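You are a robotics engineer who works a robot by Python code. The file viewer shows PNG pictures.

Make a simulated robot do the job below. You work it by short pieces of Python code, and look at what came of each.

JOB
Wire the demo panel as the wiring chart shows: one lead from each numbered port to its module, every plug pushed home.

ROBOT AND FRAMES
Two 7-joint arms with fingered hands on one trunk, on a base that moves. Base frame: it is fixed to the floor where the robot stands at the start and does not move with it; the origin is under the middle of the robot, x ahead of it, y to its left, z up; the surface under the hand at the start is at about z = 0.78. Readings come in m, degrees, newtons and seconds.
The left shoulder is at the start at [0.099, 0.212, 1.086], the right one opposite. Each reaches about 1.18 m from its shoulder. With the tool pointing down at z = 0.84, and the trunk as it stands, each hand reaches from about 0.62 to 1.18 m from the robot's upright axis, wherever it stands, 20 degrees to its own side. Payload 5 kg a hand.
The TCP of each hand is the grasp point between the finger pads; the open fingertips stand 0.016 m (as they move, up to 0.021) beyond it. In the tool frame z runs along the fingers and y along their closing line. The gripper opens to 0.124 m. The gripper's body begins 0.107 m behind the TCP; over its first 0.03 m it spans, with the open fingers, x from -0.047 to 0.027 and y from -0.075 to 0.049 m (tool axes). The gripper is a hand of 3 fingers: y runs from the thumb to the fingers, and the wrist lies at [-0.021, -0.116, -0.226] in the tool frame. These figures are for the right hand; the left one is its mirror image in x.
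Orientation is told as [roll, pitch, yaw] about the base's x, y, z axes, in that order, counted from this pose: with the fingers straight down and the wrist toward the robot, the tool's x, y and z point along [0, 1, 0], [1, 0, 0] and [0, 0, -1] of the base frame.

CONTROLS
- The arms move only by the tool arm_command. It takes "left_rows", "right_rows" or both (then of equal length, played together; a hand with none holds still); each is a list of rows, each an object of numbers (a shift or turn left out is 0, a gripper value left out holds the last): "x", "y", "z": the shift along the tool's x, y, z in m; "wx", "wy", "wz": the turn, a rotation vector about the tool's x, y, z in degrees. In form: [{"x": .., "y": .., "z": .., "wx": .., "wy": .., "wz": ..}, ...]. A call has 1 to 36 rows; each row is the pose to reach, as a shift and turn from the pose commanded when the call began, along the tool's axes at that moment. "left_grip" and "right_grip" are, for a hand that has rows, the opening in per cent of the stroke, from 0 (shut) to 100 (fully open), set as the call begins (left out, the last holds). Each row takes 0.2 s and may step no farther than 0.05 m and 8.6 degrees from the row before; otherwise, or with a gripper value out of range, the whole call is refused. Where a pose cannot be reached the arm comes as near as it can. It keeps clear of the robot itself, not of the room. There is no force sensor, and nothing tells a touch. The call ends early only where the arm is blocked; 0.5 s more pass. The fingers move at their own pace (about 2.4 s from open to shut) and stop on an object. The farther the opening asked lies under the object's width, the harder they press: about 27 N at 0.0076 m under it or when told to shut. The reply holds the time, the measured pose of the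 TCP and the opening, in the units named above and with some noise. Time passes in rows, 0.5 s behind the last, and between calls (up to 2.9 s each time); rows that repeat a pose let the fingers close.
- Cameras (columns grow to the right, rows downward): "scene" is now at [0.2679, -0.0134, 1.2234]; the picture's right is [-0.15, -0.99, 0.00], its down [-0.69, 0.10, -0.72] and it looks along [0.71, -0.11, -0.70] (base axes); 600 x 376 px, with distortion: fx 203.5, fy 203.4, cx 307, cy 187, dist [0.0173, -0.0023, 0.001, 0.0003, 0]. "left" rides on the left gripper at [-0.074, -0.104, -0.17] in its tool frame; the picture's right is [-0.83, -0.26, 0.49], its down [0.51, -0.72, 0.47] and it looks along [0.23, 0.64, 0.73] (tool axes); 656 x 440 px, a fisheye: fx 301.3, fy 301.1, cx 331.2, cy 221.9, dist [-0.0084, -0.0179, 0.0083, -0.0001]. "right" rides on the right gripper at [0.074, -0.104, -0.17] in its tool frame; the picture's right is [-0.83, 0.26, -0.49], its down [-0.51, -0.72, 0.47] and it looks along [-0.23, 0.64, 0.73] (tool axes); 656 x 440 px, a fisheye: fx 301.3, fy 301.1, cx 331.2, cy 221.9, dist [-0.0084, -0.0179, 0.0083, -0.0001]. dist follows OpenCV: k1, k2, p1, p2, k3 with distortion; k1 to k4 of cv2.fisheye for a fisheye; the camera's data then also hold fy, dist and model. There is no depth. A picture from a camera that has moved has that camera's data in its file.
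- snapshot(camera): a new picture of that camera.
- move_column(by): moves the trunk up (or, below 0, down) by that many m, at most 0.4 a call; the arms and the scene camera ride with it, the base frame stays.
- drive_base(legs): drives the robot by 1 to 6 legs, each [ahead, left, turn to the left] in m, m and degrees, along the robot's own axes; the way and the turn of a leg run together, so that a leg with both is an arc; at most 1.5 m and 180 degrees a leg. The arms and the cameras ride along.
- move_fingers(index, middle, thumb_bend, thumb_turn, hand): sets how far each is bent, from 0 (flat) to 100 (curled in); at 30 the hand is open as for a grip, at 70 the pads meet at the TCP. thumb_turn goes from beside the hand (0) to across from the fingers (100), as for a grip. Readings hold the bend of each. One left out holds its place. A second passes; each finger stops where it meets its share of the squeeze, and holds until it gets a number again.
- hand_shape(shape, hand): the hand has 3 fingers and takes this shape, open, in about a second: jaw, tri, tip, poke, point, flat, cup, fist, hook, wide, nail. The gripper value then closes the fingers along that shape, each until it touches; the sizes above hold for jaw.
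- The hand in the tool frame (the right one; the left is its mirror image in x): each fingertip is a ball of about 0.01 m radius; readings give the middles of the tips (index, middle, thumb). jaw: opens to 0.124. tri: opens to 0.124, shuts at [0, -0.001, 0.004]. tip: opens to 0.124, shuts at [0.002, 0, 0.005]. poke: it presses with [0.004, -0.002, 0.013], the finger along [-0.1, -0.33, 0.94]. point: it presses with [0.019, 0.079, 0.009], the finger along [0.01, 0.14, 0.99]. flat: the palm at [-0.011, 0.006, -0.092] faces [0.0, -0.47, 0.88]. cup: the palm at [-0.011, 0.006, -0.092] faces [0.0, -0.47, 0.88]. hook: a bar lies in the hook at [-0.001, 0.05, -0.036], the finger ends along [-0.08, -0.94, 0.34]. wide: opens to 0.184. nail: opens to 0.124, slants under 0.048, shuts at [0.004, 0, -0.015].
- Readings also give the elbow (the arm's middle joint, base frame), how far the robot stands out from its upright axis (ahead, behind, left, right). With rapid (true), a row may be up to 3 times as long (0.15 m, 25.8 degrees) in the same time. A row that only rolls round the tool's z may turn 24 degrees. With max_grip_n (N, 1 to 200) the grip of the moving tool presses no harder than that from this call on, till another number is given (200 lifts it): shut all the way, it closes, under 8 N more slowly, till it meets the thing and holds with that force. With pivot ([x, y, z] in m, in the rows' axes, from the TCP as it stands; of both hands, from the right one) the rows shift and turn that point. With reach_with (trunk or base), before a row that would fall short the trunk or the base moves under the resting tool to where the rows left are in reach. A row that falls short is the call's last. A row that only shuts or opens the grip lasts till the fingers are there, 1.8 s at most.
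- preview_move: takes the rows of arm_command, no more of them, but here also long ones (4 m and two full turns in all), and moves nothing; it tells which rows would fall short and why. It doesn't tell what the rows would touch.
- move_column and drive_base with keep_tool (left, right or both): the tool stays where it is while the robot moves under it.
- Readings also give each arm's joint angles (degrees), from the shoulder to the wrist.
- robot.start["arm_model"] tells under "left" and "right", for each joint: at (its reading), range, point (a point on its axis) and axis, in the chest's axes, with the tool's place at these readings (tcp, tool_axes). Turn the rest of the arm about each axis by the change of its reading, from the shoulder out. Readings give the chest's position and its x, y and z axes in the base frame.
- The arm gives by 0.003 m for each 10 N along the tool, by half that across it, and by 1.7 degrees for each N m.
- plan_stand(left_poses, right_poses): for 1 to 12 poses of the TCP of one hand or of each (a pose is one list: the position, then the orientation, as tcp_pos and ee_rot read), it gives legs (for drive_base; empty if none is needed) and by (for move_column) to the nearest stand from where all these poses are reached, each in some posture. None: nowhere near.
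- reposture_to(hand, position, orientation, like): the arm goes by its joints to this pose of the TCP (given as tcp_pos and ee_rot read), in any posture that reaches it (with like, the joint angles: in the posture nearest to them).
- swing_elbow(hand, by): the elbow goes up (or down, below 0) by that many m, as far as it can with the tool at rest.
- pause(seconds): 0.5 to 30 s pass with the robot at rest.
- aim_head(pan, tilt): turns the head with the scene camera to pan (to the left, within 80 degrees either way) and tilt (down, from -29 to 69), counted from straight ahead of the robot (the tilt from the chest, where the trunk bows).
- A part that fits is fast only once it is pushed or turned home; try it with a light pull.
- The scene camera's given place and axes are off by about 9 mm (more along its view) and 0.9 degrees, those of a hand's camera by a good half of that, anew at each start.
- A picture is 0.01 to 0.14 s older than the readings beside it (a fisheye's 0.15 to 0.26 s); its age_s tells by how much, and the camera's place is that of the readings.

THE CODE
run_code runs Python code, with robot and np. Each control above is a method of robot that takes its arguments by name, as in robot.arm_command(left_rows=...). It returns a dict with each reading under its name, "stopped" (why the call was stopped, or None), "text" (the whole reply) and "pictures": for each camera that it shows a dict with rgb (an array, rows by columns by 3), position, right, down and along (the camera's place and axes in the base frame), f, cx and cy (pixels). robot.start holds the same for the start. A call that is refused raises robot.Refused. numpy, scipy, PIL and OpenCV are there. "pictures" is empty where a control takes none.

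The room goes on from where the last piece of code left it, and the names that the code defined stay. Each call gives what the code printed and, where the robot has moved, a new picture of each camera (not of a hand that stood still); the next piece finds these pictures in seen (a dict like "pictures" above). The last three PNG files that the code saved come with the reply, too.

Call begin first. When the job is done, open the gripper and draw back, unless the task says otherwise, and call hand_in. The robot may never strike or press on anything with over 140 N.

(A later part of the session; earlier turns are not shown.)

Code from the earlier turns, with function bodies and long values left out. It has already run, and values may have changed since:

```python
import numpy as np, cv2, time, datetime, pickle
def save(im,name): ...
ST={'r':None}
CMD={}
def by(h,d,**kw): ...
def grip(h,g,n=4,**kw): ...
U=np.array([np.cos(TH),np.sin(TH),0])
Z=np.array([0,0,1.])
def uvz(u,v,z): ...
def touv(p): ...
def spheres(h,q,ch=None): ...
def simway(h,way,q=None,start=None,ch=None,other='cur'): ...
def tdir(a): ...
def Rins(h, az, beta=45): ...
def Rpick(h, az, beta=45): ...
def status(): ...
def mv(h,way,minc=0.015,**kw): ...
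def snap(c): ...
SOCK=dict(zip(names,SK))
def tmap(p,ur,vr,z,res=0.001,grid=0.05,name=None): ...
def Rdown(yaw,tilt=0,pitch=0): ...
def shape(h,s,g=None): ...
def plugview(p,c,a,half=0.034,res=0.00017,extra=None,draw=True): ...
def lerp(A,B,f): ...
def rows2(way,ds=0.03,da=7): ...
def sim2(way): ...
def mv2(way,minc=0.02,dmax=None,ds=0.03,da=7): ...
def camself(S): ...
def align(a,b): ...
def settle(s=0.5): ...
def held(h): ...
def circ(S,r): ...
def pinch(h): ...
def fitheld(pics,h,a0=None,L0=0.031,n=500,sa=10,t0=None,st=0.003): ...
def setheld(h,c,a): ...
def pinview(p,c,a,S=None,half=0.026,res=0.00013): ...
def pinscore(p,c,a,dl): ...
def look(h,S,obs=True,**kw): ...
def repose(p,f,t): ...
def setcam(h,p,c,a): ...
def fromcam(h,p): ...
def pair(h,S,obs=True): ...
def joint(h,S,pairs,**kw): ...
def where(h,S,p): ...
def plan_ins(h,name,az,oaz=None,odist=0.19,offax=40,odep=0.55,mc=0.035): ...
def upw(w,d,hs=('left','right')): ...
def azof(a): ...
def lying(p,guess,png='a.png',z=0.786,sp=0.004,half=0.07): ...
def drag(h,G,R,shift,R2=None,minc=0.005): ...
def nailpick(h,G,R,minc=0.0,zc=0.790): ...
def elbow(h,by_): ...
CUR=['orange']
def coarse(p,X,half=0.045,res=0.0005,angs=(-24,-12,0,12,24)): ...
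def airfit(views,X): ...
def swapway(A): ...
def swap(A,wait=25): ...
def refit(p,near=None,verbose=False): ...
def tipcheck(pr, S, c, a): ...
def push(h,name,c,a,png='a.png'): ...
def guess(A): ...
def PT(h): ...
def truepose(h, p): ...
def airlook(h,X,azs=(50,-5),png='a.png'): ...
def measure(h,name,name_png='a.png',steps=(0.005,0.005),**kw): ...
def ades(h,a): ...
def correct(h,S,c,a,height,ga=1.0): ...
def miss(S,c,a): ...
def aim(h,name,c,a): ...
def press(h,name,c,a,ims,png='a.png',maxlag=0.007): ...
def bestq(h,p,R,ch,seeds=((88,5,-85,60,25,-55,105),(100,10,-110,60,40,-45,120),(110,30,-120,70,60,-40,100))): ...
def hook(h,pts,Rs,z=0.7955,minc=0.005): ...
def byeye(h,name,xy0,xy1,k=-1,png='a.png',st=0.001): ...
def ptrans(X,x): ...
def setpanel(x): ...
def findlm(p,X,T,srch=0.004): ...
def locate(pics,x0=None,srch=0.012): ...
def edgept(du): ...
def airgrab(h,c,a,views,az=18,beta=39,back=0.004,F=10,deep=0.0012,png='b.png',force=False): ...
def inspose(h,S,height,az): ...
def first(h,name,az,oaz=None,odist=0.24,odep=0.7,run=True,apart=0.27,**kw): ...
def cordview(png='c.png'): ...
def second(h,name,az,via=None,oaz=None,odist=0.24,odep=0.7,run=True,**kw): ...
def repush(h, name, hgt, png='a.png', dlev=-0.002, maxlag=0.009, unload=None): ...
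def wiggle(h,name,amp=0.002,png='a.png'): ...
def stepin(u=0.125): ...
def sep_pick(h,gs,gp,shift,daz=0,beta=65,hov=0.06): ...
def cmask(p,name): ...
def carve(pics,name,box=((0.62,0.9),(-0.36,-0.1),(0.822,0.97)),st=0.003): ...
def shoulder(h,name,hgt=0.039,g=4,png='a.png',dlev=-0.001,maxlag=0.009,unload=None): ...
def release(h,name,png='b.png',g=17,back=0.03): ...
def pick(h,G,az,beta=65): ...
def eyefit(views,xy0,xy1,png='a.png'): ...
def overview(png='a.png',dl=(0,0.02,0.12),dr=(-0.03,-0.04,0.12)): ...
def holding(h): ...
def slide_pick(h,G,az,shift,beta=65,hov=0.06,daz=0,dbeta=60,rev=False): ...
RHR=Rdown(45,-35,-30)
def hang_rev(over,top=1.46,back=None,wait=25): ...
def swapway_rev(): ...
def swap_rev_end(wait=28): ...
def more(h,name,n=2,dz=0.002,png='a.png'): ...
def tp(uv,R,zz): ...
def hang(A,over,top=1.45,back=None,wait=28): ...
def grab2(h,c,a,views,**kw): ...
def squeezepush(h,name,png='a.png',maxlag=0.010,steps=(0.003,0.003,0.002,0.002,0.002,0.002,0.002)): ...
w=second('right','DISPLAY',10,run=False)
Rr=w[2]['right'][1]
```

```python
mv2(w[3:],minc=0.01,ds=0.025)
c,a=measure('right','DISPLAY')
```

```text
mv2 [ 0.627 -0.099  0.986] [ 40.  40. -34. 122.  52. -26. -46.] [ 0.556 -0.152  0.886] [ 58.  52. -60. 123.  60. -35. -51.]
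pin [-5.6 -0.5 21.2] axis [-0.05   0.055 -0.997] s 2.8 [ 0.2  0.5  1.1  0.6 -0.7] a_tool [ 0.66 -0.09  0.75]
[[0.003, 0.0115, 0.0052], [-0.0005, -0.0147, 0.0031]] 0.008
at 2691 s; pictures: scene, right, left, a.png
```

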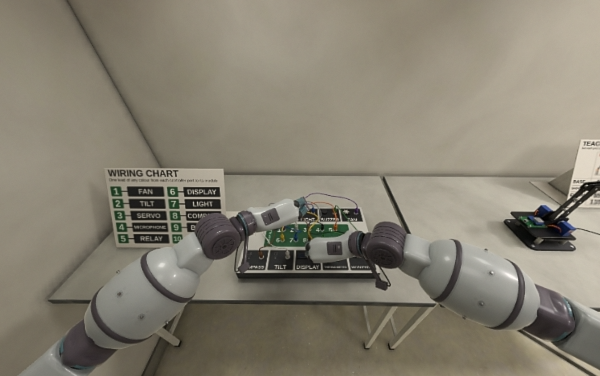

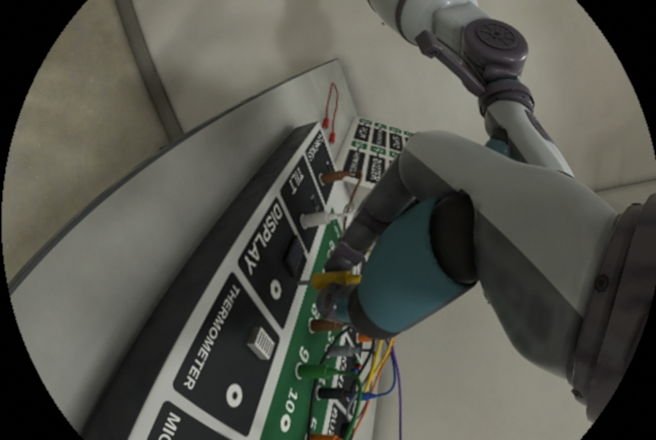

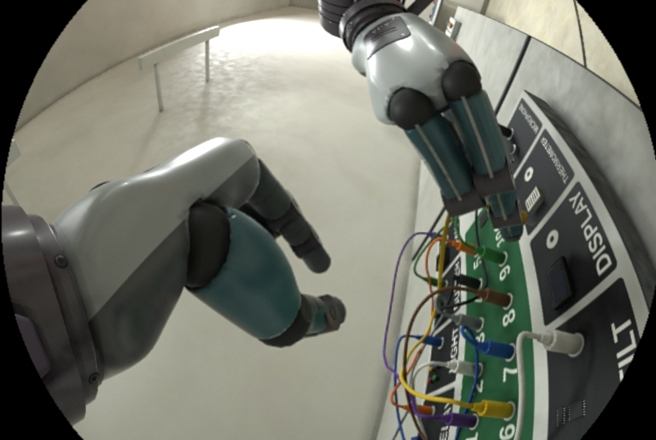

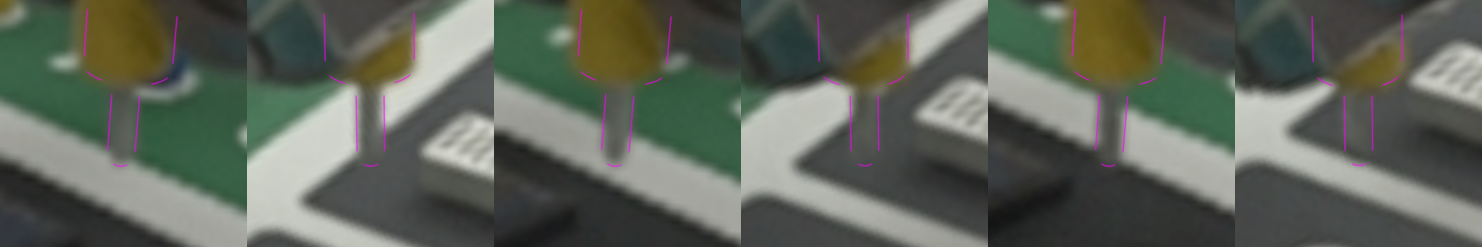

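```python
push('right','DISPLAY',c,a)
```

```text
tip [-0.6 -0.8  0.5] seen [(-0.1, 0.26), (-0.6, 0.48)] fix [0.2 0.2] axis [ 0.  0. -1.]
[([-0.4, 0.1, -3.6], 0.9, -0.0005), ([0.9, -0.8, -8.1], 1.3, -0.0005), ([0.2, -0.0, -9.9], 4.5, -0.0008), ([0.4, 0.6, -11.5], 6.9, -0.0014), ([0.7, 0.4, -15.4], 6.0, -0.0008), ([0.9, 0.5, -15.5], 7.9, -0.0008)] 0.0058
at 2704 s; pictures: scene, right, a.png
```

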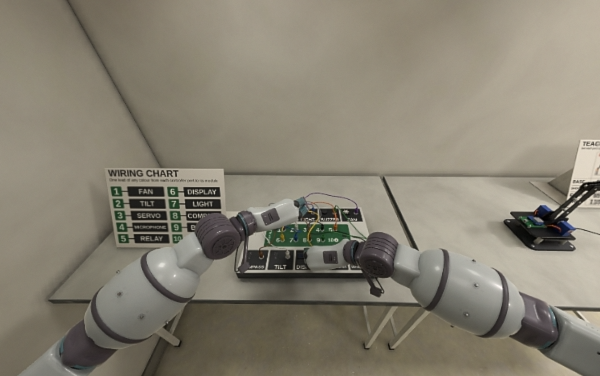

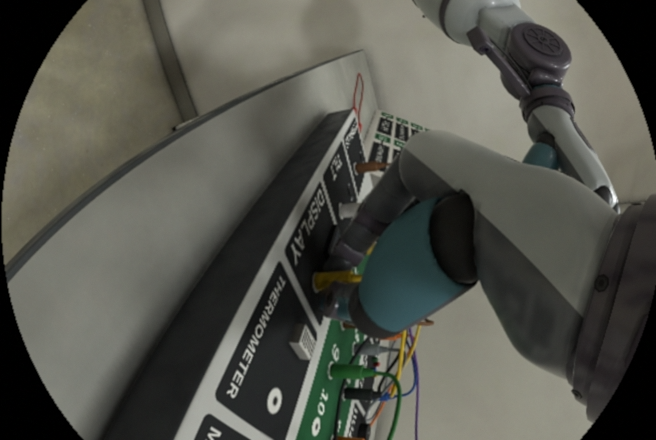

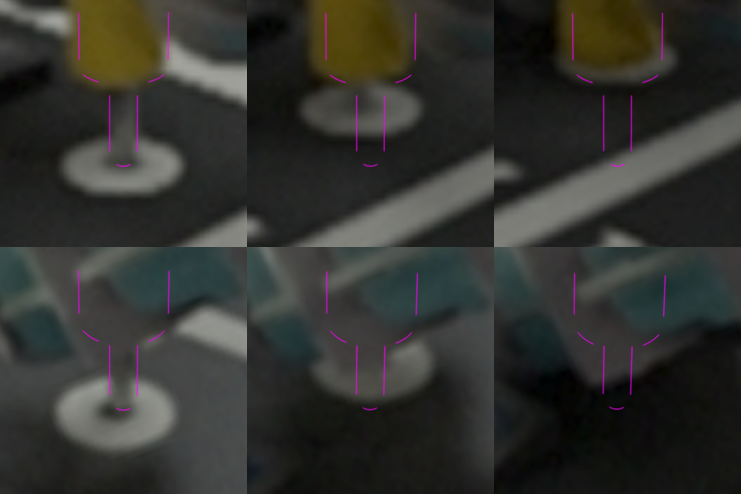

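```python
release('right','DISPLAY',back=0.025,png='c.png')
overview('a.png',dl=(0.0,0.08,0.10),dr=(0,-0.03,0.12))
tmap(refit(snap('left')),(0.48,0.85),(-0.4,0.12),0.82,0.0006,grid=0,name='b.png')
```

```text
seat DISPLAY [ 0.   0.3 13.2] [ 0.01  -0.004 -1.   ] 4.1
mv2 [0.599 0.03  1.202] [ 76.  58. -35. 126.  91. -64. -62.] [ 0.719 -0.252  1.1  ] [ 86.  47. -53. 102.  91. -67. -64.]
at 2713 s; pictures: scene, right, left, c.png, a.png, b.png
```

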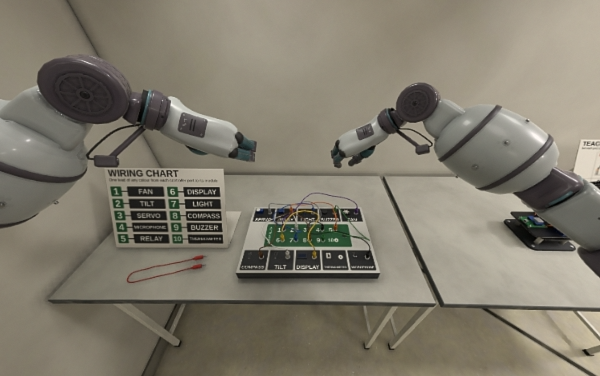

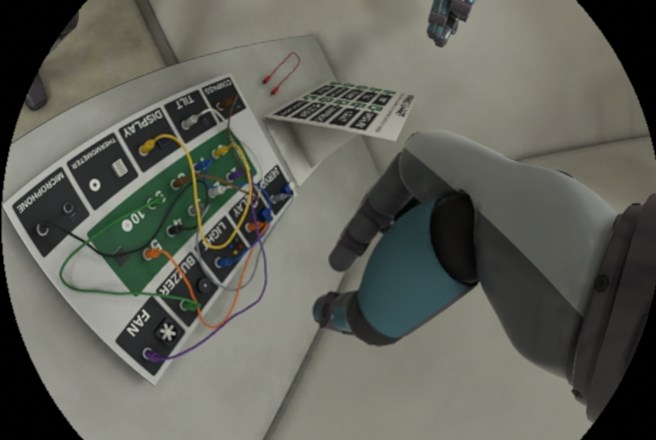

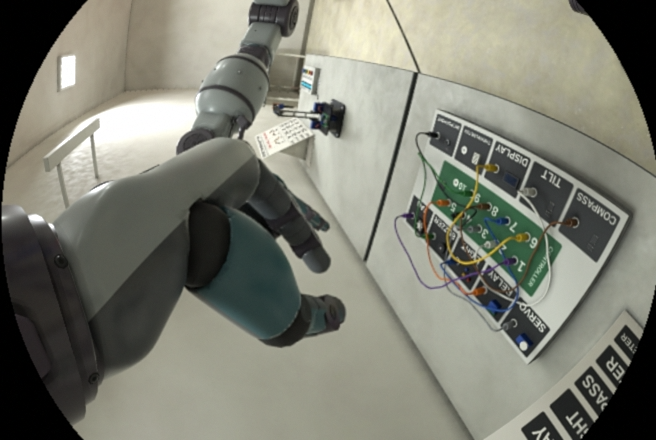

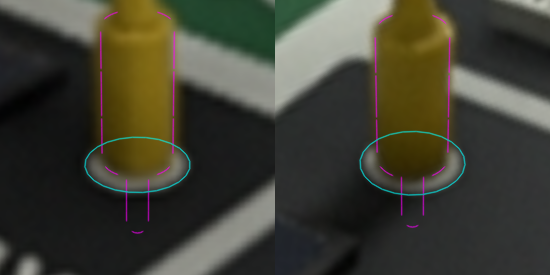

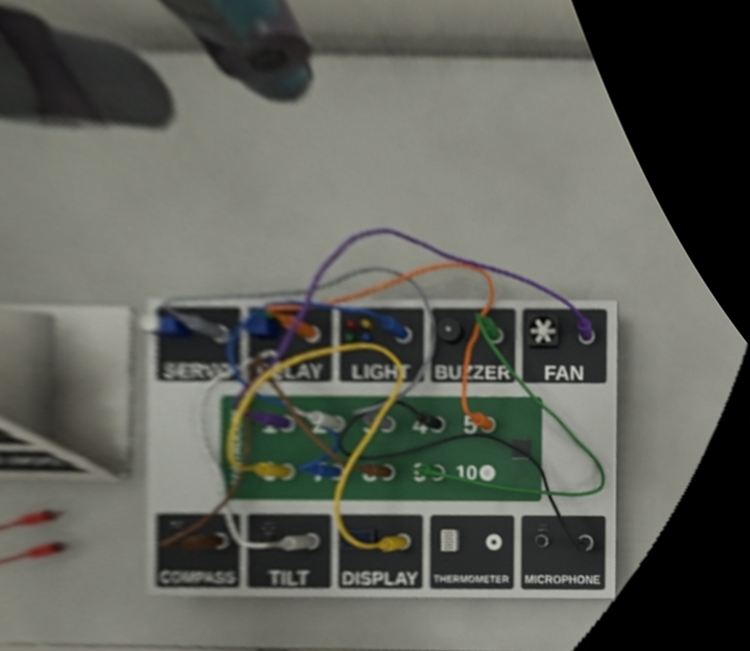

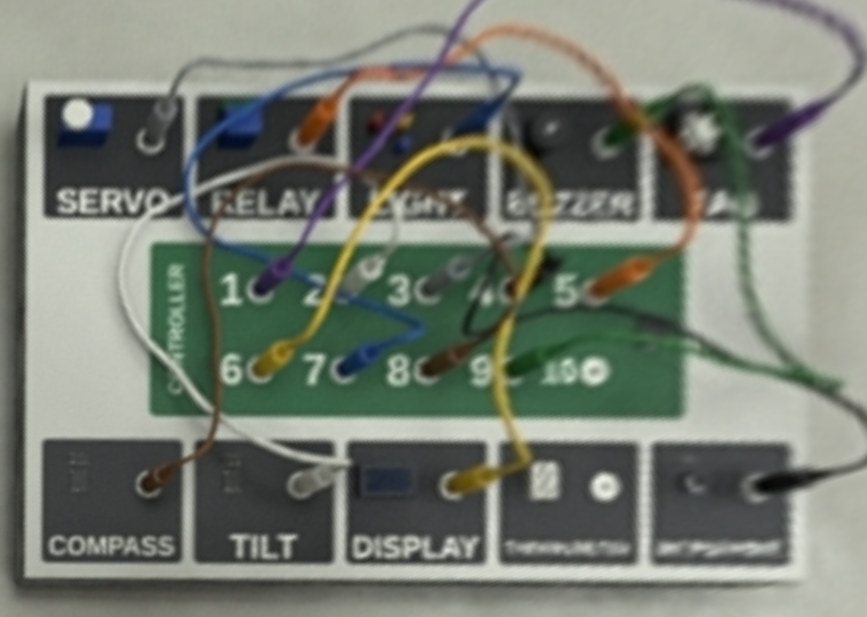

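```python
CUR[0]='red'
Lp=(uvz(0.62,0.12,1.36),Rins('left',-50,58))
s=simway('left',[Lp]); print(s)
osp=spheres('left',s['q'])
for G in (uvz(0.548,0.26,0.786),uvz(0.51,0.25,0.786)):
  way=[(uvz(0.62,-0.10,1.08),Rdown(30)),(uvz(0.55,0.12,1.0),Rpick('right',105,70)),(G+0.1*Z-0.05*tdir(105),Rpick('right',105,66)),(G,Rpick('right',105,66))]
  print(simway('right',way,other=osp))
```

```text
{'clear': 0.018, 'what': 'camself:cam', 'ikerr': np.float64(0.0), 'jm': 22, 'q': array([  85.,   53.,  -23.,   98.,  129.,  -90., -107.])}
{'clear': 0.039, 'what': 'camself:cam', 'ikerr': np.float64(0.0), 'jm': 23, 'q': array([ 64.,   0., -75.,  88.,  16., -63.,  75.])}
{'clear': 0.039, 'what': 'camself:cam', 'ikerr': np.float64(0.0), 'jm': 25, 'q': array([ 62.,   2., -77.,  94.,  13., -66.,  77.])}
at 2713 s; pictures: none, as the robot has not moved
```

```python
mv('left',Lp,quiet=True,minc=0.01)
G=uvz(0.56,0.262,0.786)
mv('right',[(uvz(0.62,-0.10,1.08),Rdown(30)),(uvz(0.55,0.12,1.0),Rpick('right',105,70)),(G+0.1*Z-0.05*tdir(105),Rpick('right',105,66))],quiet=True,minc=0.01)
status(); print(touv(ST['r']['right_elbow']).round(3))
settle(); A=snap('right')
(Ga,aza),(Gb,azb)=lying(A,[(0.583,0.269,-75),(0.548,0.26,-75)],png='a.png',sp=0.004,half=0.08)
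```

```text
left [0.621 0.119 1.36 ] [  84.6   51.9  -22.2   98.3  127.6  -90.4 -106.8] {'camself': (0.016, 'cam')}
right [0.572 0.211 0.886] [ 68.9   4.9 -69.7  97.9  23.8 -71.   71.4] {'panel': (0.087, 'bulge1'), 'chart': (0.078, 'idx'), 'camself': (0.119, 'cam')}
[ 0.373 -0.34   0.982]
plug [0.5829 0.2628 0.786 ] -76.2 5.7
plug [0.5478 0.2546 0.786 ] -76.2 5.8
at 2721 s; pictures: scene, right, left, a.png
```

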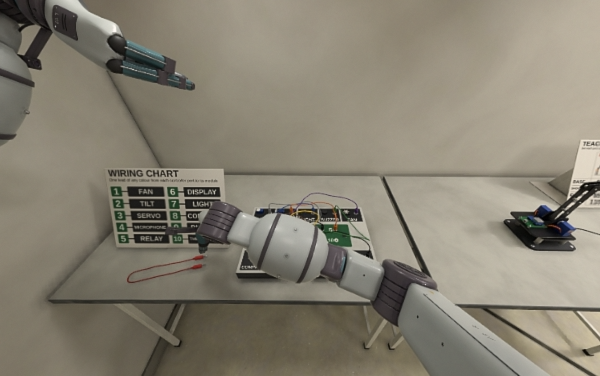

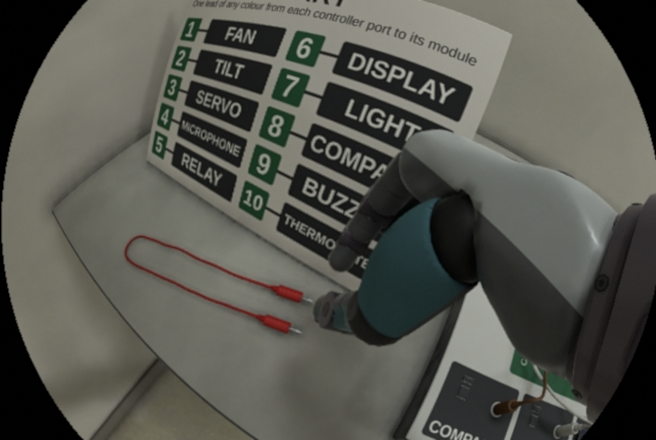

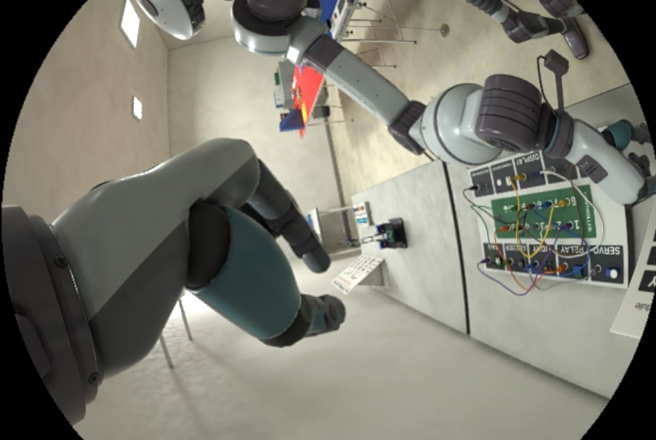

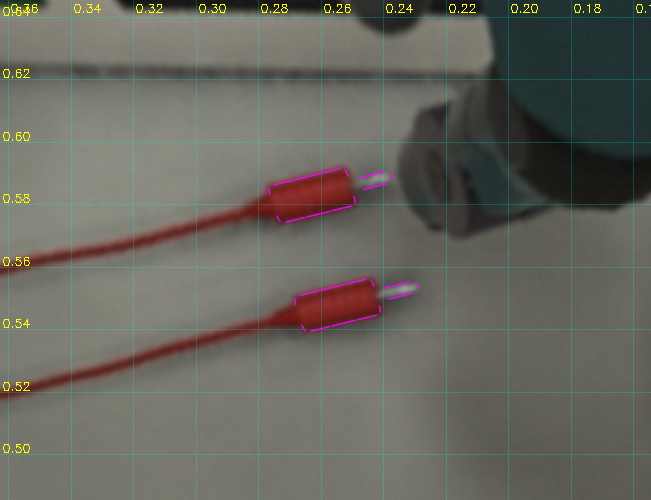

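```python
G3,az3=slide_pick('right',Gb,azb,0.044*tdir(190),beta=68,dbeta=64,rev=True)
assert np.linalg.norm(G3-Ga)>0.068
pick('right',G3,az3,beta=68)
```

```text
drag w 0.0101 z 0.7971
plug [0.5069 0.25   0.786 ] -88.1 5.7
tips [[0.5285, 0.2511, 0.7906], [0.485, 0.2465, 0.7911]]
pick w 0.0053 0.0042 [[0.0055, 0.0109, -0.0134], [0.0032, -0.0151, -0.018]]
at 2742 s; pictures: scene, right, a.png, b.png
```

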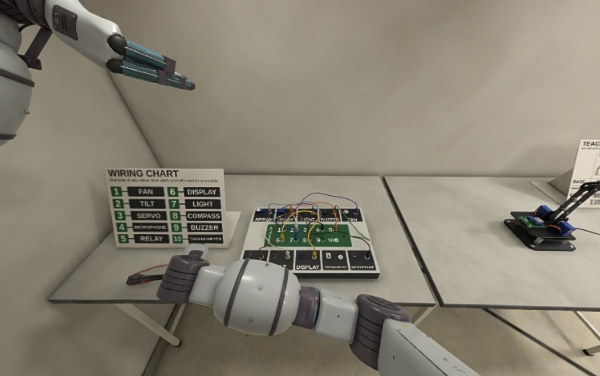

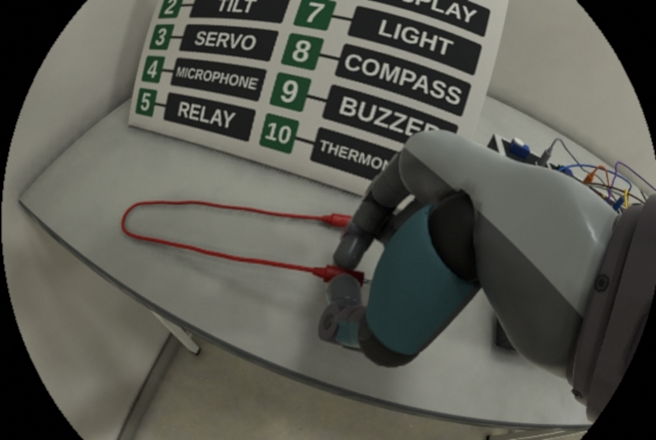

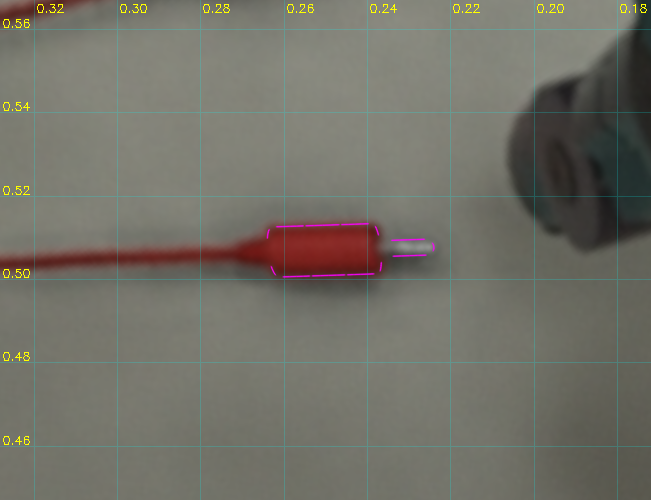

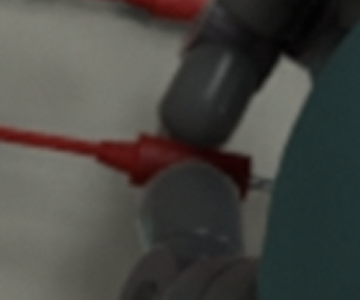

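```python
Rw=[{'right':(uvz(0.55,0.22,1.0),Rdown(5,10,0))},{'right':(uvz(0.57,0.20,1.22),Rdown(15,-10,-20))},{'right':(uvz(0.60,0.15,1.45),Rdown(35,-30,-35))},{'right':(uvz(0.73,-0.145,1.46),RHR)}]
for Lp in [(uvz(0.85,0.42,1.30),Rdown(0,0,-45)),(uvz(0.75,0.48,1.25),Rdown(0,0,-40)),(uvz(0.70,0.50,1.20),Rdown(-10,0,-30)),(uvz(0.9,0.48,1.2),Rdown(0,0,-40))]:
    print(sim2([{'left':Lp}]+Rw))
```

```text
{'clear': 0.02, 'what': 'left camself:cam row 0', 'ikerr': 0.0002, 'jm': {'left': 29, 'right': 4}, 'dmax': 0.618, 'ql': [77.0, 66.0, -32.0, 92.0, 48.0, -36.0, 25.0], 'qr': [106.0, 31.0, -44.0, 108.0, 54.0, -75.0, -3.0]}
{'clear': 0.02, 'what': 'left camself:cam row 0', 'ikerr': 0.0002, 'jm': {'left': 29, 'right': 4}, 'dmax': 0.66, 'ql': [51.0, 82.0, -17.0, 100.0, 59.0, -30.0, 26.0], 'qr': [106.0, 31.0, -44.0, 108.0, 54.0, -75.0, -3.0]}
{'clear': 0.019, 'what': 'left camself:cam row 0', 'ikerr': 0.0001, 'jm': {'left': 29, 'right': 4}, 'dmax': 0.696, 'ql': [3.0, 89.0, 25.0, 96.0, 96.0, -30.0, -7.0], 'qr': [106.0, 31.0, -44.0, 108.0, 54.0, -75.0, -3.0]}
{'clear': 0.02, 'what': 'left camself:cam row 0', 'ikerr': 0.0001, 'jm': {'left': 29, 'right': 4}, 'dmax': 0.698, 'ql': [79.0, 63.0, -40.0, 77.0, 60.0, -29.0, 10.0], 'qr': [106.0, 31.0, -44.0, 108.0, 54.0, -75.0, -3.0]}
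at 2742 s; pictures: none, as the robot has not moved
```

```python
Lp=(uvz(0.85,0.42,1.30),Rdown(0,0,-45))
best=None
for yw in (0,15,30,45):
  for pt in (-5,-20):
    Rw=[{'right':(uvz(0.57,0.22,1.0),Rdown(yw*0.6,15,pt*0.3))},{'right':(uvz(0.60,0.20,1.25),Rdown(yw,5,pt))},{'right':(uvz(0.65,0.14,1.45),Rdown(yw*0.5+25,-15,pt*0.5-20))},{'right':(uvz(0.73,-0.145,1.46),RHR)}]
    s=sim2([{'left':Lp}]+Rw); print(yw,pt,s['clear'],s['what'],s['ikerr'],s['jm'])
    if s['ikerr']<0.002 and s['clear']>0.015 and (best is None or s['jm']['right']>best[0]): best=(s['jm']['right'],Rw)
```

```text
0 -5 0.02 left camself:cam row 0 0.0002 {'left': 29, 'right': 1}
0 -20 0.02 left camself:cam row 0 0.0002 {'left': 29, 'right': 1}
15 -5 0.02 left camself:cam row 0 0.0002 {'left': 29, 'right': 7}
15 -20 0.02 left camself:cam row 0 0.0002 {'left': 29, 'right': 12}
30 -5 0.02 left camself:cam row 0 0.0002 {'left': 29, 'right': 17}
30 -20 0.02 left camself:cam row 0 0.0002 {'left': 29, 'right': 21}
45 -5 0.02 left camself:cam row 0 0.0002 {'left': 29, 'right': 21}
45 -20 0.02 left camself:cam row 0 0.0002 {'left': 29, 'right': 21}
at 2742 s; pictures: none, as the robot has not moved
```

```python
Rw=best[1]
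mv('left',Lp,quiet=True,minc=0.01)
mv('right',[x['right'] for x in Rw[:3]],ds=0.018,da=4,quiet=True,minc=0.01); holding('right'); settle(1.0)
cordv=snap('scene')['rgb']
p=Rw[3]['right'][0]; mv('right',(p,RHR),ds=np.linalg.norm(p-CMD['right'][0])/26.99,quiet=True,minc=0.01); holding('right')
print(simway('left',[(uvz(0.70,0.25,1.20),Rins('left',-5,35)),(uvz(0.56,0.04,1.10),Rins('left',-30,45))]))
save(cordv,'a.png')
```

```text
{'clear': 0.026, 'what': 'camself:cam', 'ikerr': np.float64(0.0), 'jm': 19, 'q': array([ 68.,  66., -41., 125., 107., -55., -90.])}
at 2763 s; pictures: scene, right, left, a.png
```

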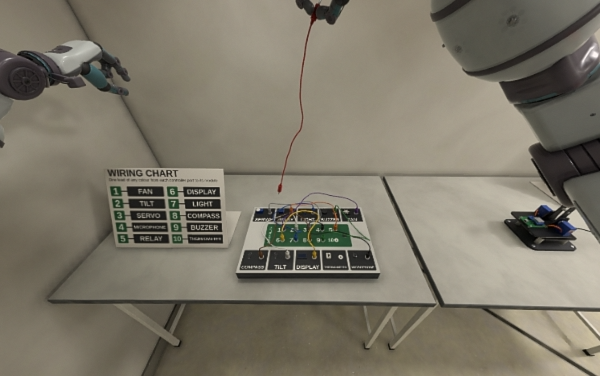

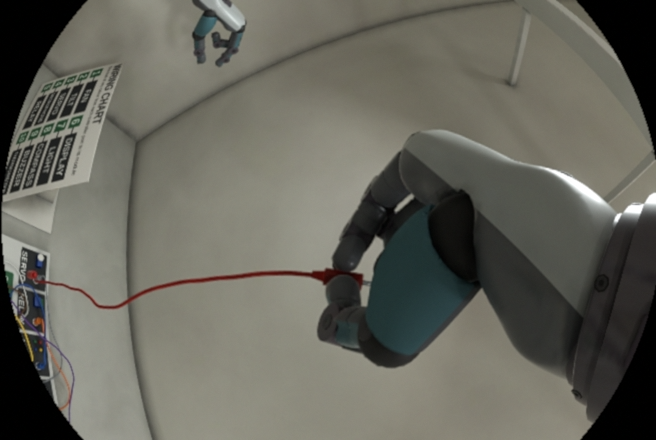

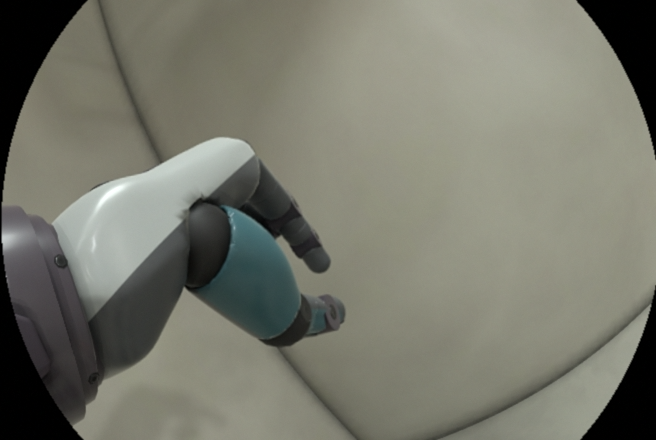

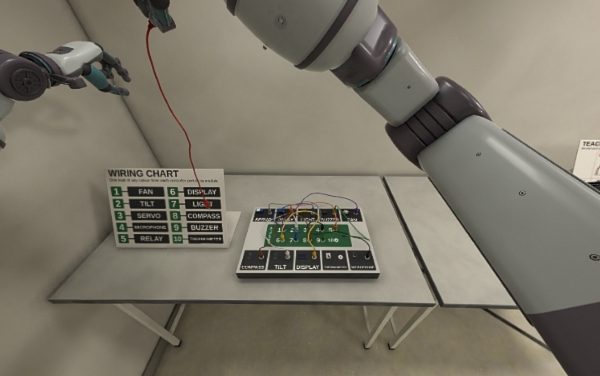

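```python
settle(30)
mv('left',[(uvz(0.70,0.25,1.20),Rins('left',-5,35)),(uvz(0.56,0.04,1.10),Rins('left',-30,45))],quiet=True,minc=0.01); shape('left','tip',35)
dz=1.08-ST['r']['left_elbow'][2]
if dz<-0.03: elbow('left',dz)
settle(30); settle(15)
X=pinch('right')+uvz(0,0.02,-0.46)
c,a,views=airlook('left',X)
```

```text
elbow [0.198 0.486 1.09 ] [ 55.6  57.4 -24.  125.  100.4 -66.2 -87.1] [ 0.7 -0.   0.4]
hang [ 0.7102 -0.1193  1.0108] [ 0.046  0.015 -0.999] 7.4 coarse [1.9, 1.8] [array([ 0.2, -0.1]), array([-0.2, -0. ])] moved [-4.  5.  4.]
at 2854 s; pictures: scene, left, a.png
```

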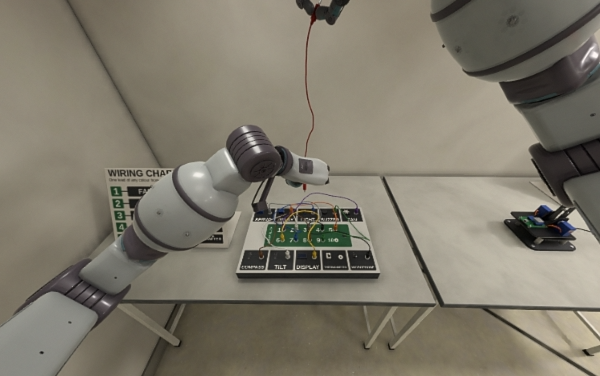

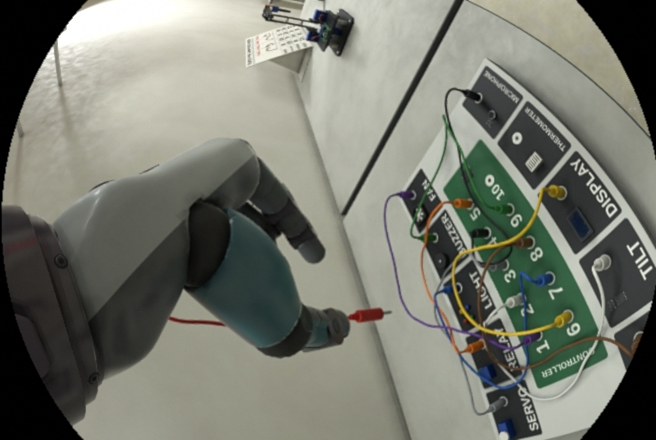

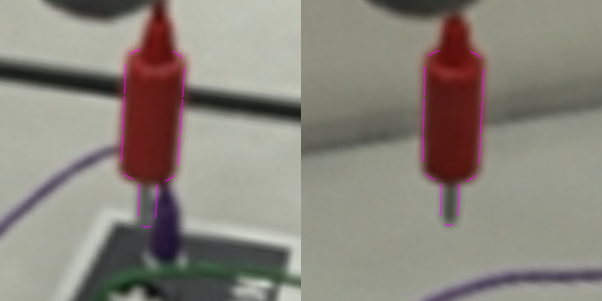

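```python
grab2('left',c,a,views)
mv2(swapway_rev(),minc=0.012,dmax=0.445); holding('left'); holding('right')
X=swap_rev_end()
c,a,views=airlook('right',X+0.006*Z)
```

```text
grab left beta 39 seen off [0.2 0.1 0.3] err [-0.1  0.3  0.4] [[-0.0034, 0.0136, 0.0047], [-0.0002, -0.0134, 0.0036]]
mv2 [ 0.738 -0.109  1.411] [ 103.   21.  -34.   67.  122. -100. -119.] [ 0.719 -0.163  1.037] [ 60.  35. -32.  96.  86. -54.  33.]
guess [ 0.721 -0.127  1.017] [ 0.715 -0.123  1.02 ] 0.9
hang [ 0.7113 -0.1308  1.0272] [ 0.016 -0.025 -1.   ] 7.18 coarse [2.0, 1.7] [array([-0.3, -0.1]), array([ 0.4, -0. ])] moved [-4. -7.  1.]
at 2916 s; pictures: scene, right, left, b.png, a.png
```

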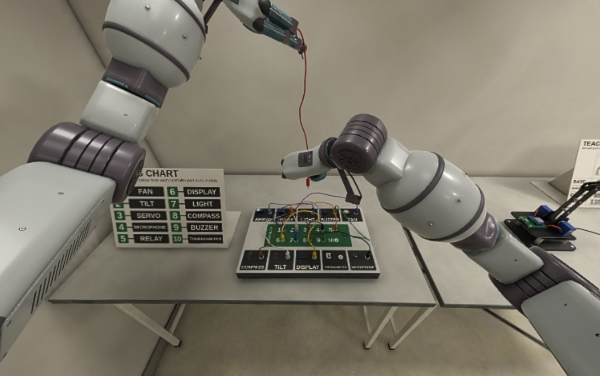

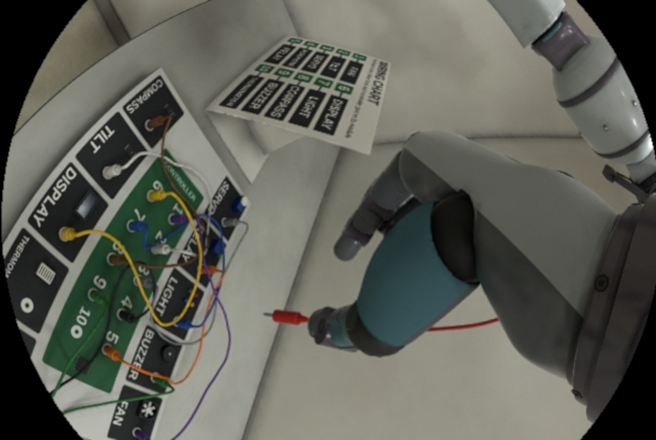

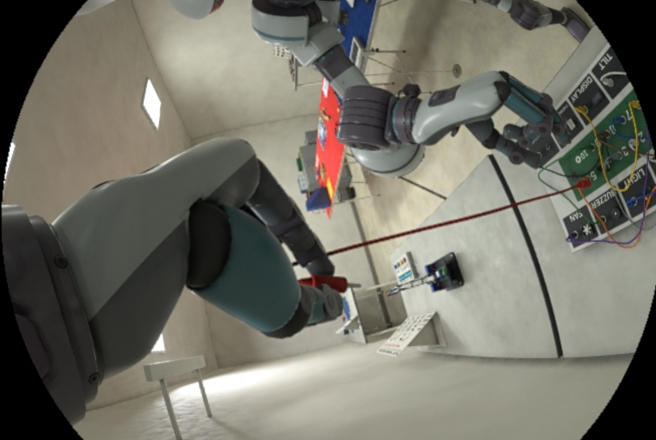

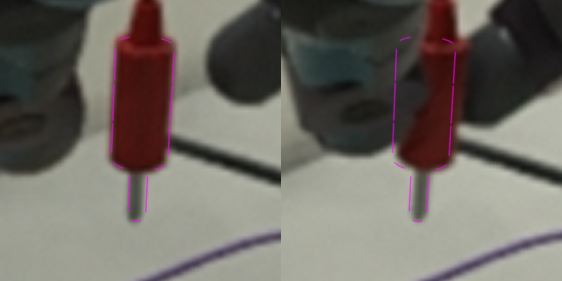

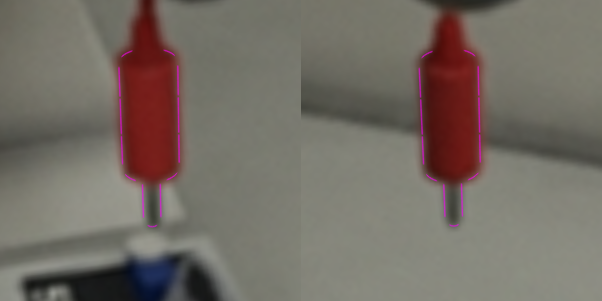

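```python
grab2('right',c,a,views,az=18)
w=first('right','10',0,run=False)
for x in w: print({k:touv(v[0]).round(3).tolist() for k,v in x.items()})
w[2]['right']=(w[2]['right'][0]-0.035*U,w[2]['right'][1])
mv2(w[:3],dmax=0.42,minc=0.008)
cordview('a.png')
```

```text
grab right beta 39 seen off [-0.2  0.3  0.2] err [-0.1  0.4 -0.2] [[0.0039, 0.0115, 0.0045], [0.0002, -0.0156, 0.0029]]
ins [ 47.  50. -41. 117.  64. -40. -58.] 0.0 {'table': (0.104, 'cam'), 'panel': (0.056, 'flange'), 'camself': (0.068, 'cam')}
view left cost 0.001 dist 0.242 dir [ 0.34 -0.75 -0.57] incam [0.65 0.01 0.76] clear 0.035 [ 57.  32. -46. 106.  66. -26. -56.]
obs tcp [ 0.711 -0.19   0.978]
{'clear': 0.02, 'what': 'left camself:cam row 2', 'ikerr': 0.0002, 'jm': {'left': 17, 'right': 21}, 'dmax': 0.351, 'ql': [54.0, 29.0, -42.0, 106.0, 66.0, -29.0, -59.0], 'qr': [48.0, 51.0, -43.0, 117.0, 64.0, -39.0, -57.0]}
{'left': [0.72, 0.02, 1.22], 'right': [0.72, -0.24, 1.08]}
{'left': [0.718, -0.053, 1.08], 'right': [0.718, -0.373, 1.06]}
{'right': [0.626, -0.236, 0.996], 'left': [0.711, -0.14, 1.068]}
{'right': [0.626, -0.236, 0.886], 'left': [0.711, -0.19, 0.978]}
mv2 [ 0.712 -0.141  1.068] [ 58.  34. -38. 111.  70. -35. -54.] [ 0.591 -0.236  0.997] [ 52.  54. -38. 128.  65. -48. -47.]
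at 2930 s; pictures: scene, right, left, b.png, a.png
```

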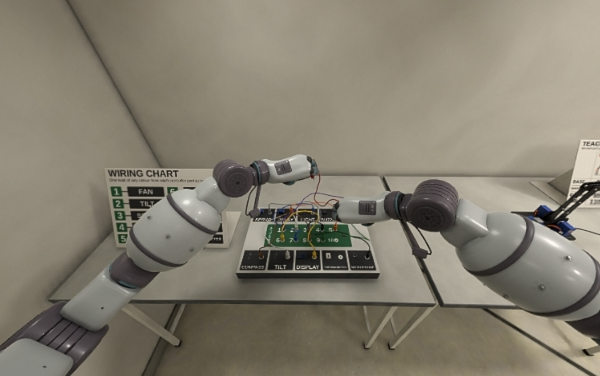

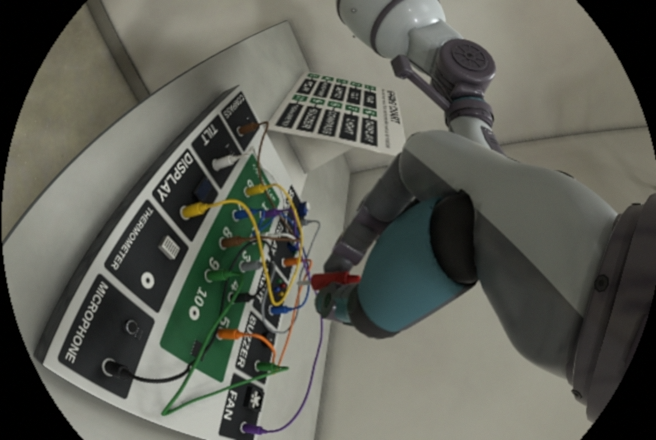

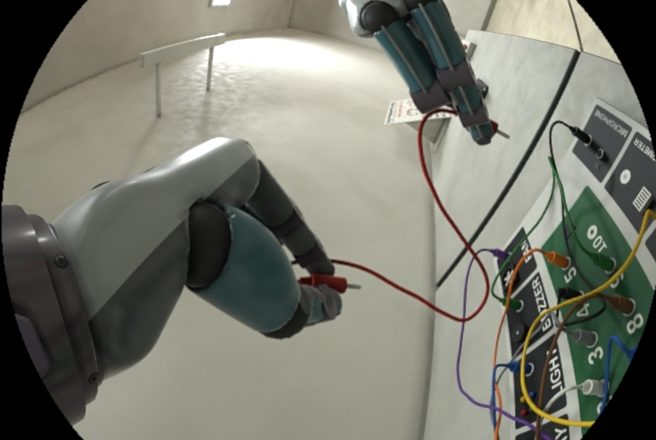

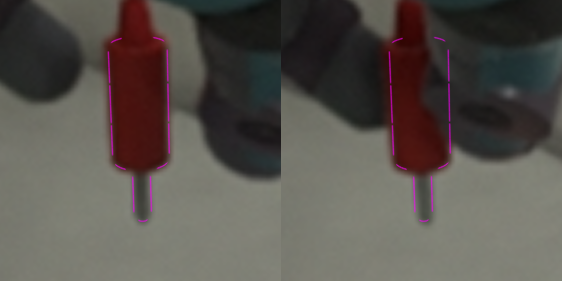

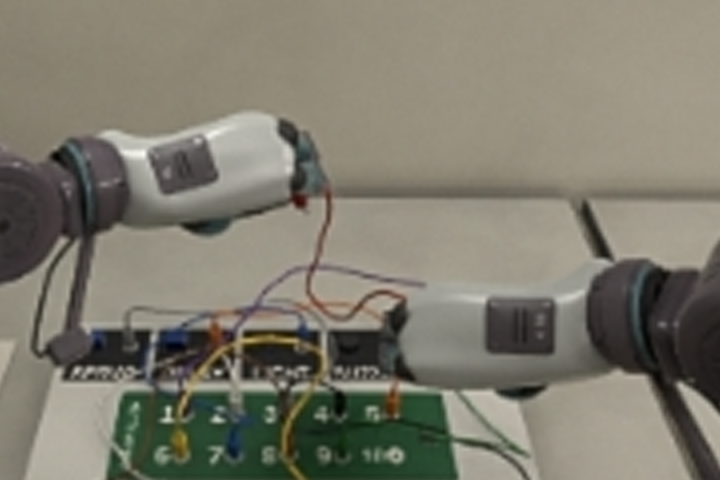

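```python
pR,Rr=w[3]['right']
mv2([{'right':(pR-0.04*U-0.004*Z,Rr),'left':w[3]['left']}],dmax=0.42,minc=0.008,ds=0.02)
im0=snap('left')['rgb']
mv('right',(pR-0.004*Z,Rr),ds=0.008,hold=1,quiet=True,minc=0.005)
c,a=measure('right','10',steps=(0.004,0.004)); save(im0,'b.png')
```

```text
mv2 [ 0.709 -0.189  0.977] [ 54.  30. -42. 106.  67. -29. -60.] [ 0.585 -0.237  0.882] [ 44.  53. -42. 122.  60. -38. -54.]
pin [-3.3  0.6 19.3] axis [-0.033  0.042 -0.999] s 2.5 [0.2 0.3 0.5 0.3 0. ] a_tool [ 0.65 -0.12  0.75]
[[0.0035, 0.011, 0.0053], [0.0005, -0.0152, 0.0039]] 0.0048
at 2936 s; pictures: scene, right, left, a.png, b.png
```

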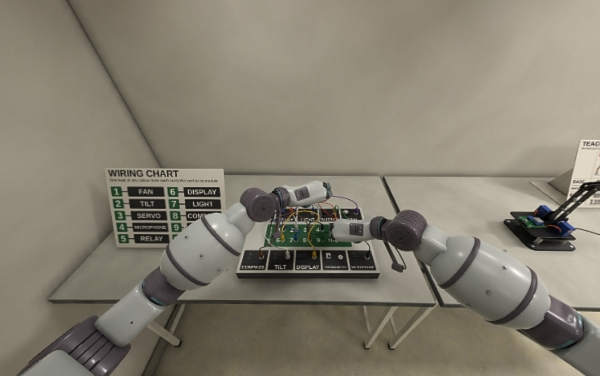

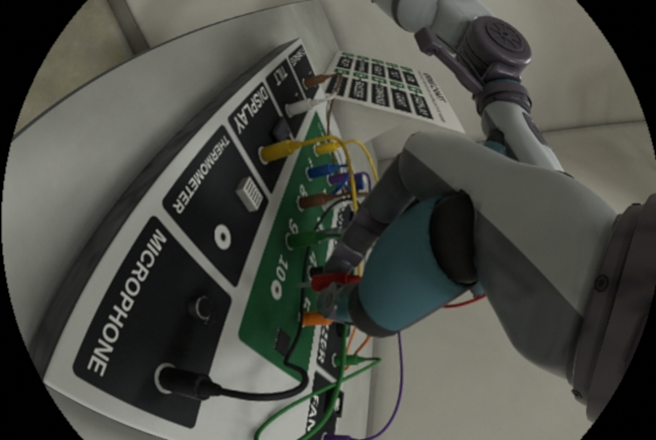

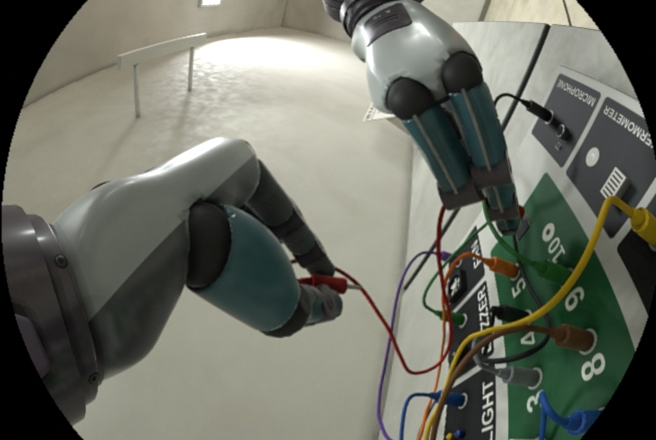

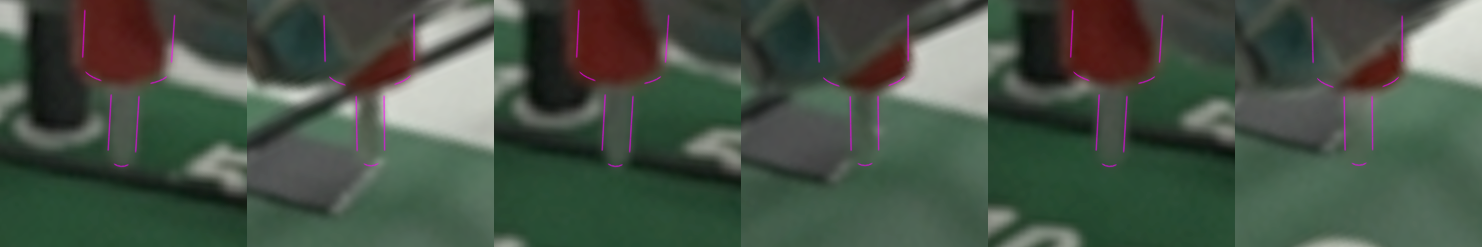

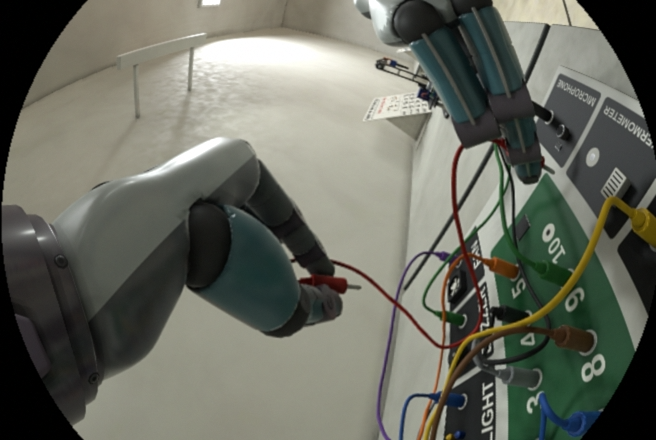

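```python
push('right','10',c,a)
```

```text
tip [-0.1 -0.3  1.1] seen [(-0.5, 0.3), (-0.0, 0.43)] fix [ 0.3 -0.2] axis [-0.  0. -1.]
[([0.4, -0.0, -3.1], 0.7, 0.0005), ([0.3, 0.0, -7.9], 0.9, -0.0013), ([0.6, 0.5, -9.4], 4.5, -0.0024), ([0.4, 0.0, -10.7], 7.1, -0.0024), ([1.2, -0.3, -15.1], 5.8, -0.0012), ([1.2, -0.5, -15.4], 7.5, -0.0012)] 0.0038
at 2948 s; pictures: scene, right, a.png
```

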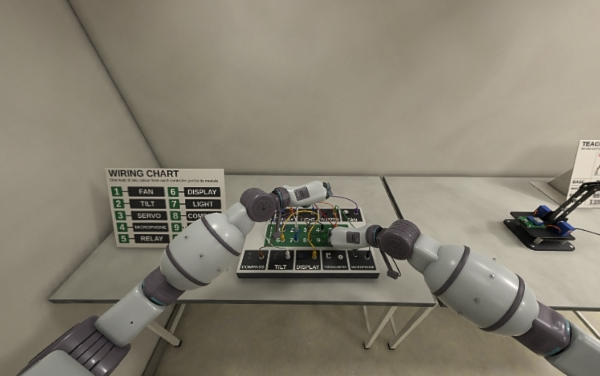

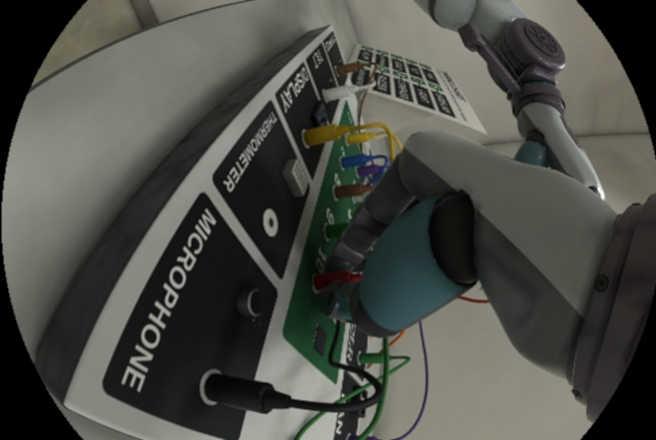

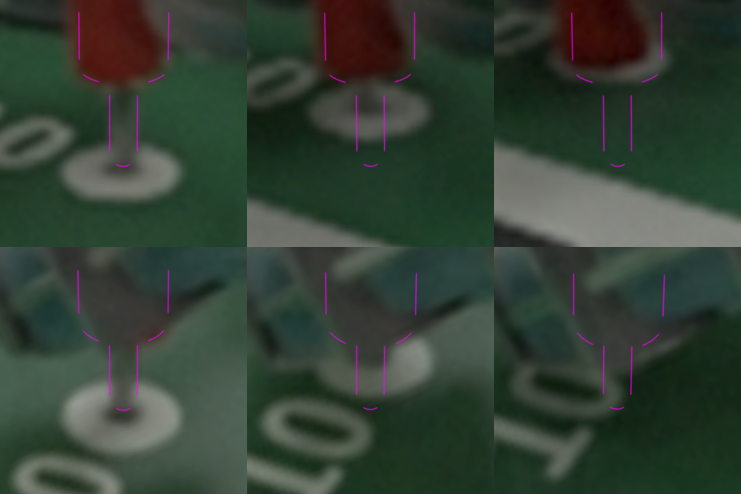

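```python
release('right','10',back=0.036)
for az in (0,-12):
    w=second('left','THERMO',az,run=False)
    for x in w: print({k:touv(v[0]).round(3).tolist() for k,v in x.items()})
save(snap('left')['rgb'],'c.png')
```

```text
seat 10 [-0.3 -0.1 12.9] [ 0.017  0.017 -1.   ] 4.7
ins [ 45.  23. -49. 121.  28. -57. -38.] 0.0 {'table': (0.091, 'bulge1'), 'panel': (0.06, 'thumbb'), 'camself': (0.06, 'cam')}
view right cost 0.004 dist 0.240 dir [ 0.35  0.72 -0.6 ] incam [-0.64 -0.05  0.77] clear 0.035 [ 43.  59. -35. 113.  92. -20. -62.]
obs tcp [ 0.661 -0.321  0.95 ]
{'clear': 0.047, 'what': 'left other:palm row 12', 'ikerr': 0.0001, 'jm': {'left': 19, 'right': 11}, 'dmax': 0.234, 'ql': [46.0, 24.0, -50.0, 121.0, 28.0, -56.0, -37.0], 'qr': [39.0, 56.0, -29.0, 113.0, 89.0, -24.0, -62.0]}
{'right': [0.561, -0.302, 1.08]}
{'left': [0.557, -0.244, 0.956]}
{'left': [0.557, -0.244, 0.886]}
{'right': [0.661, -0.321, 1.08]}
{'left': [0.557, -0.244, 0.886], 'right': [0.661, -0.321, 0.95]}
ins [ 52.  28. -53. 118.  46. -51. -49.] 0.0 {'table': (0.094, 'bulge1'), 'panel': (0.06, 'thumbb'), 'camself': (0.06, 'cam')}
view right cost 0.004 dist 0.240 dir [ 0.48  0.66 -0.58] incam [-0.64  0.    0.77] clear 0.035 [ 41.  63. -38. 120.  76. -10. -52.]
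obs tcp [ 0.635 -0.308  0.972]
{'clear': 0.052, 'what': 'left other:palm row 12', 'ikerr': 0.0001, 'jm': {'left': 22, 'right': 11}, 'dmax': 0.219, 'ql': [52.0, 28.0, -53.0, 118.0, 46.0, -51.0, -49.0], 'qr': [37.0, 61.0, -32.0, 120.0, 77.0, -14.0, -56.0]}
{'right': [0.561, -0.302, 1.08]}
{'left': [0.557, -0.243, 0.956]}
{'left': [0.557, -0.243, 0.886]}
{'right': [0.635, -0.308, 1.08]}
{'left': [0.557, -0.243, 0.886], 'right': [0.635, -0.308, 0.972]}
at 2954 s; pictures: scene, right, b.png, c.png
```

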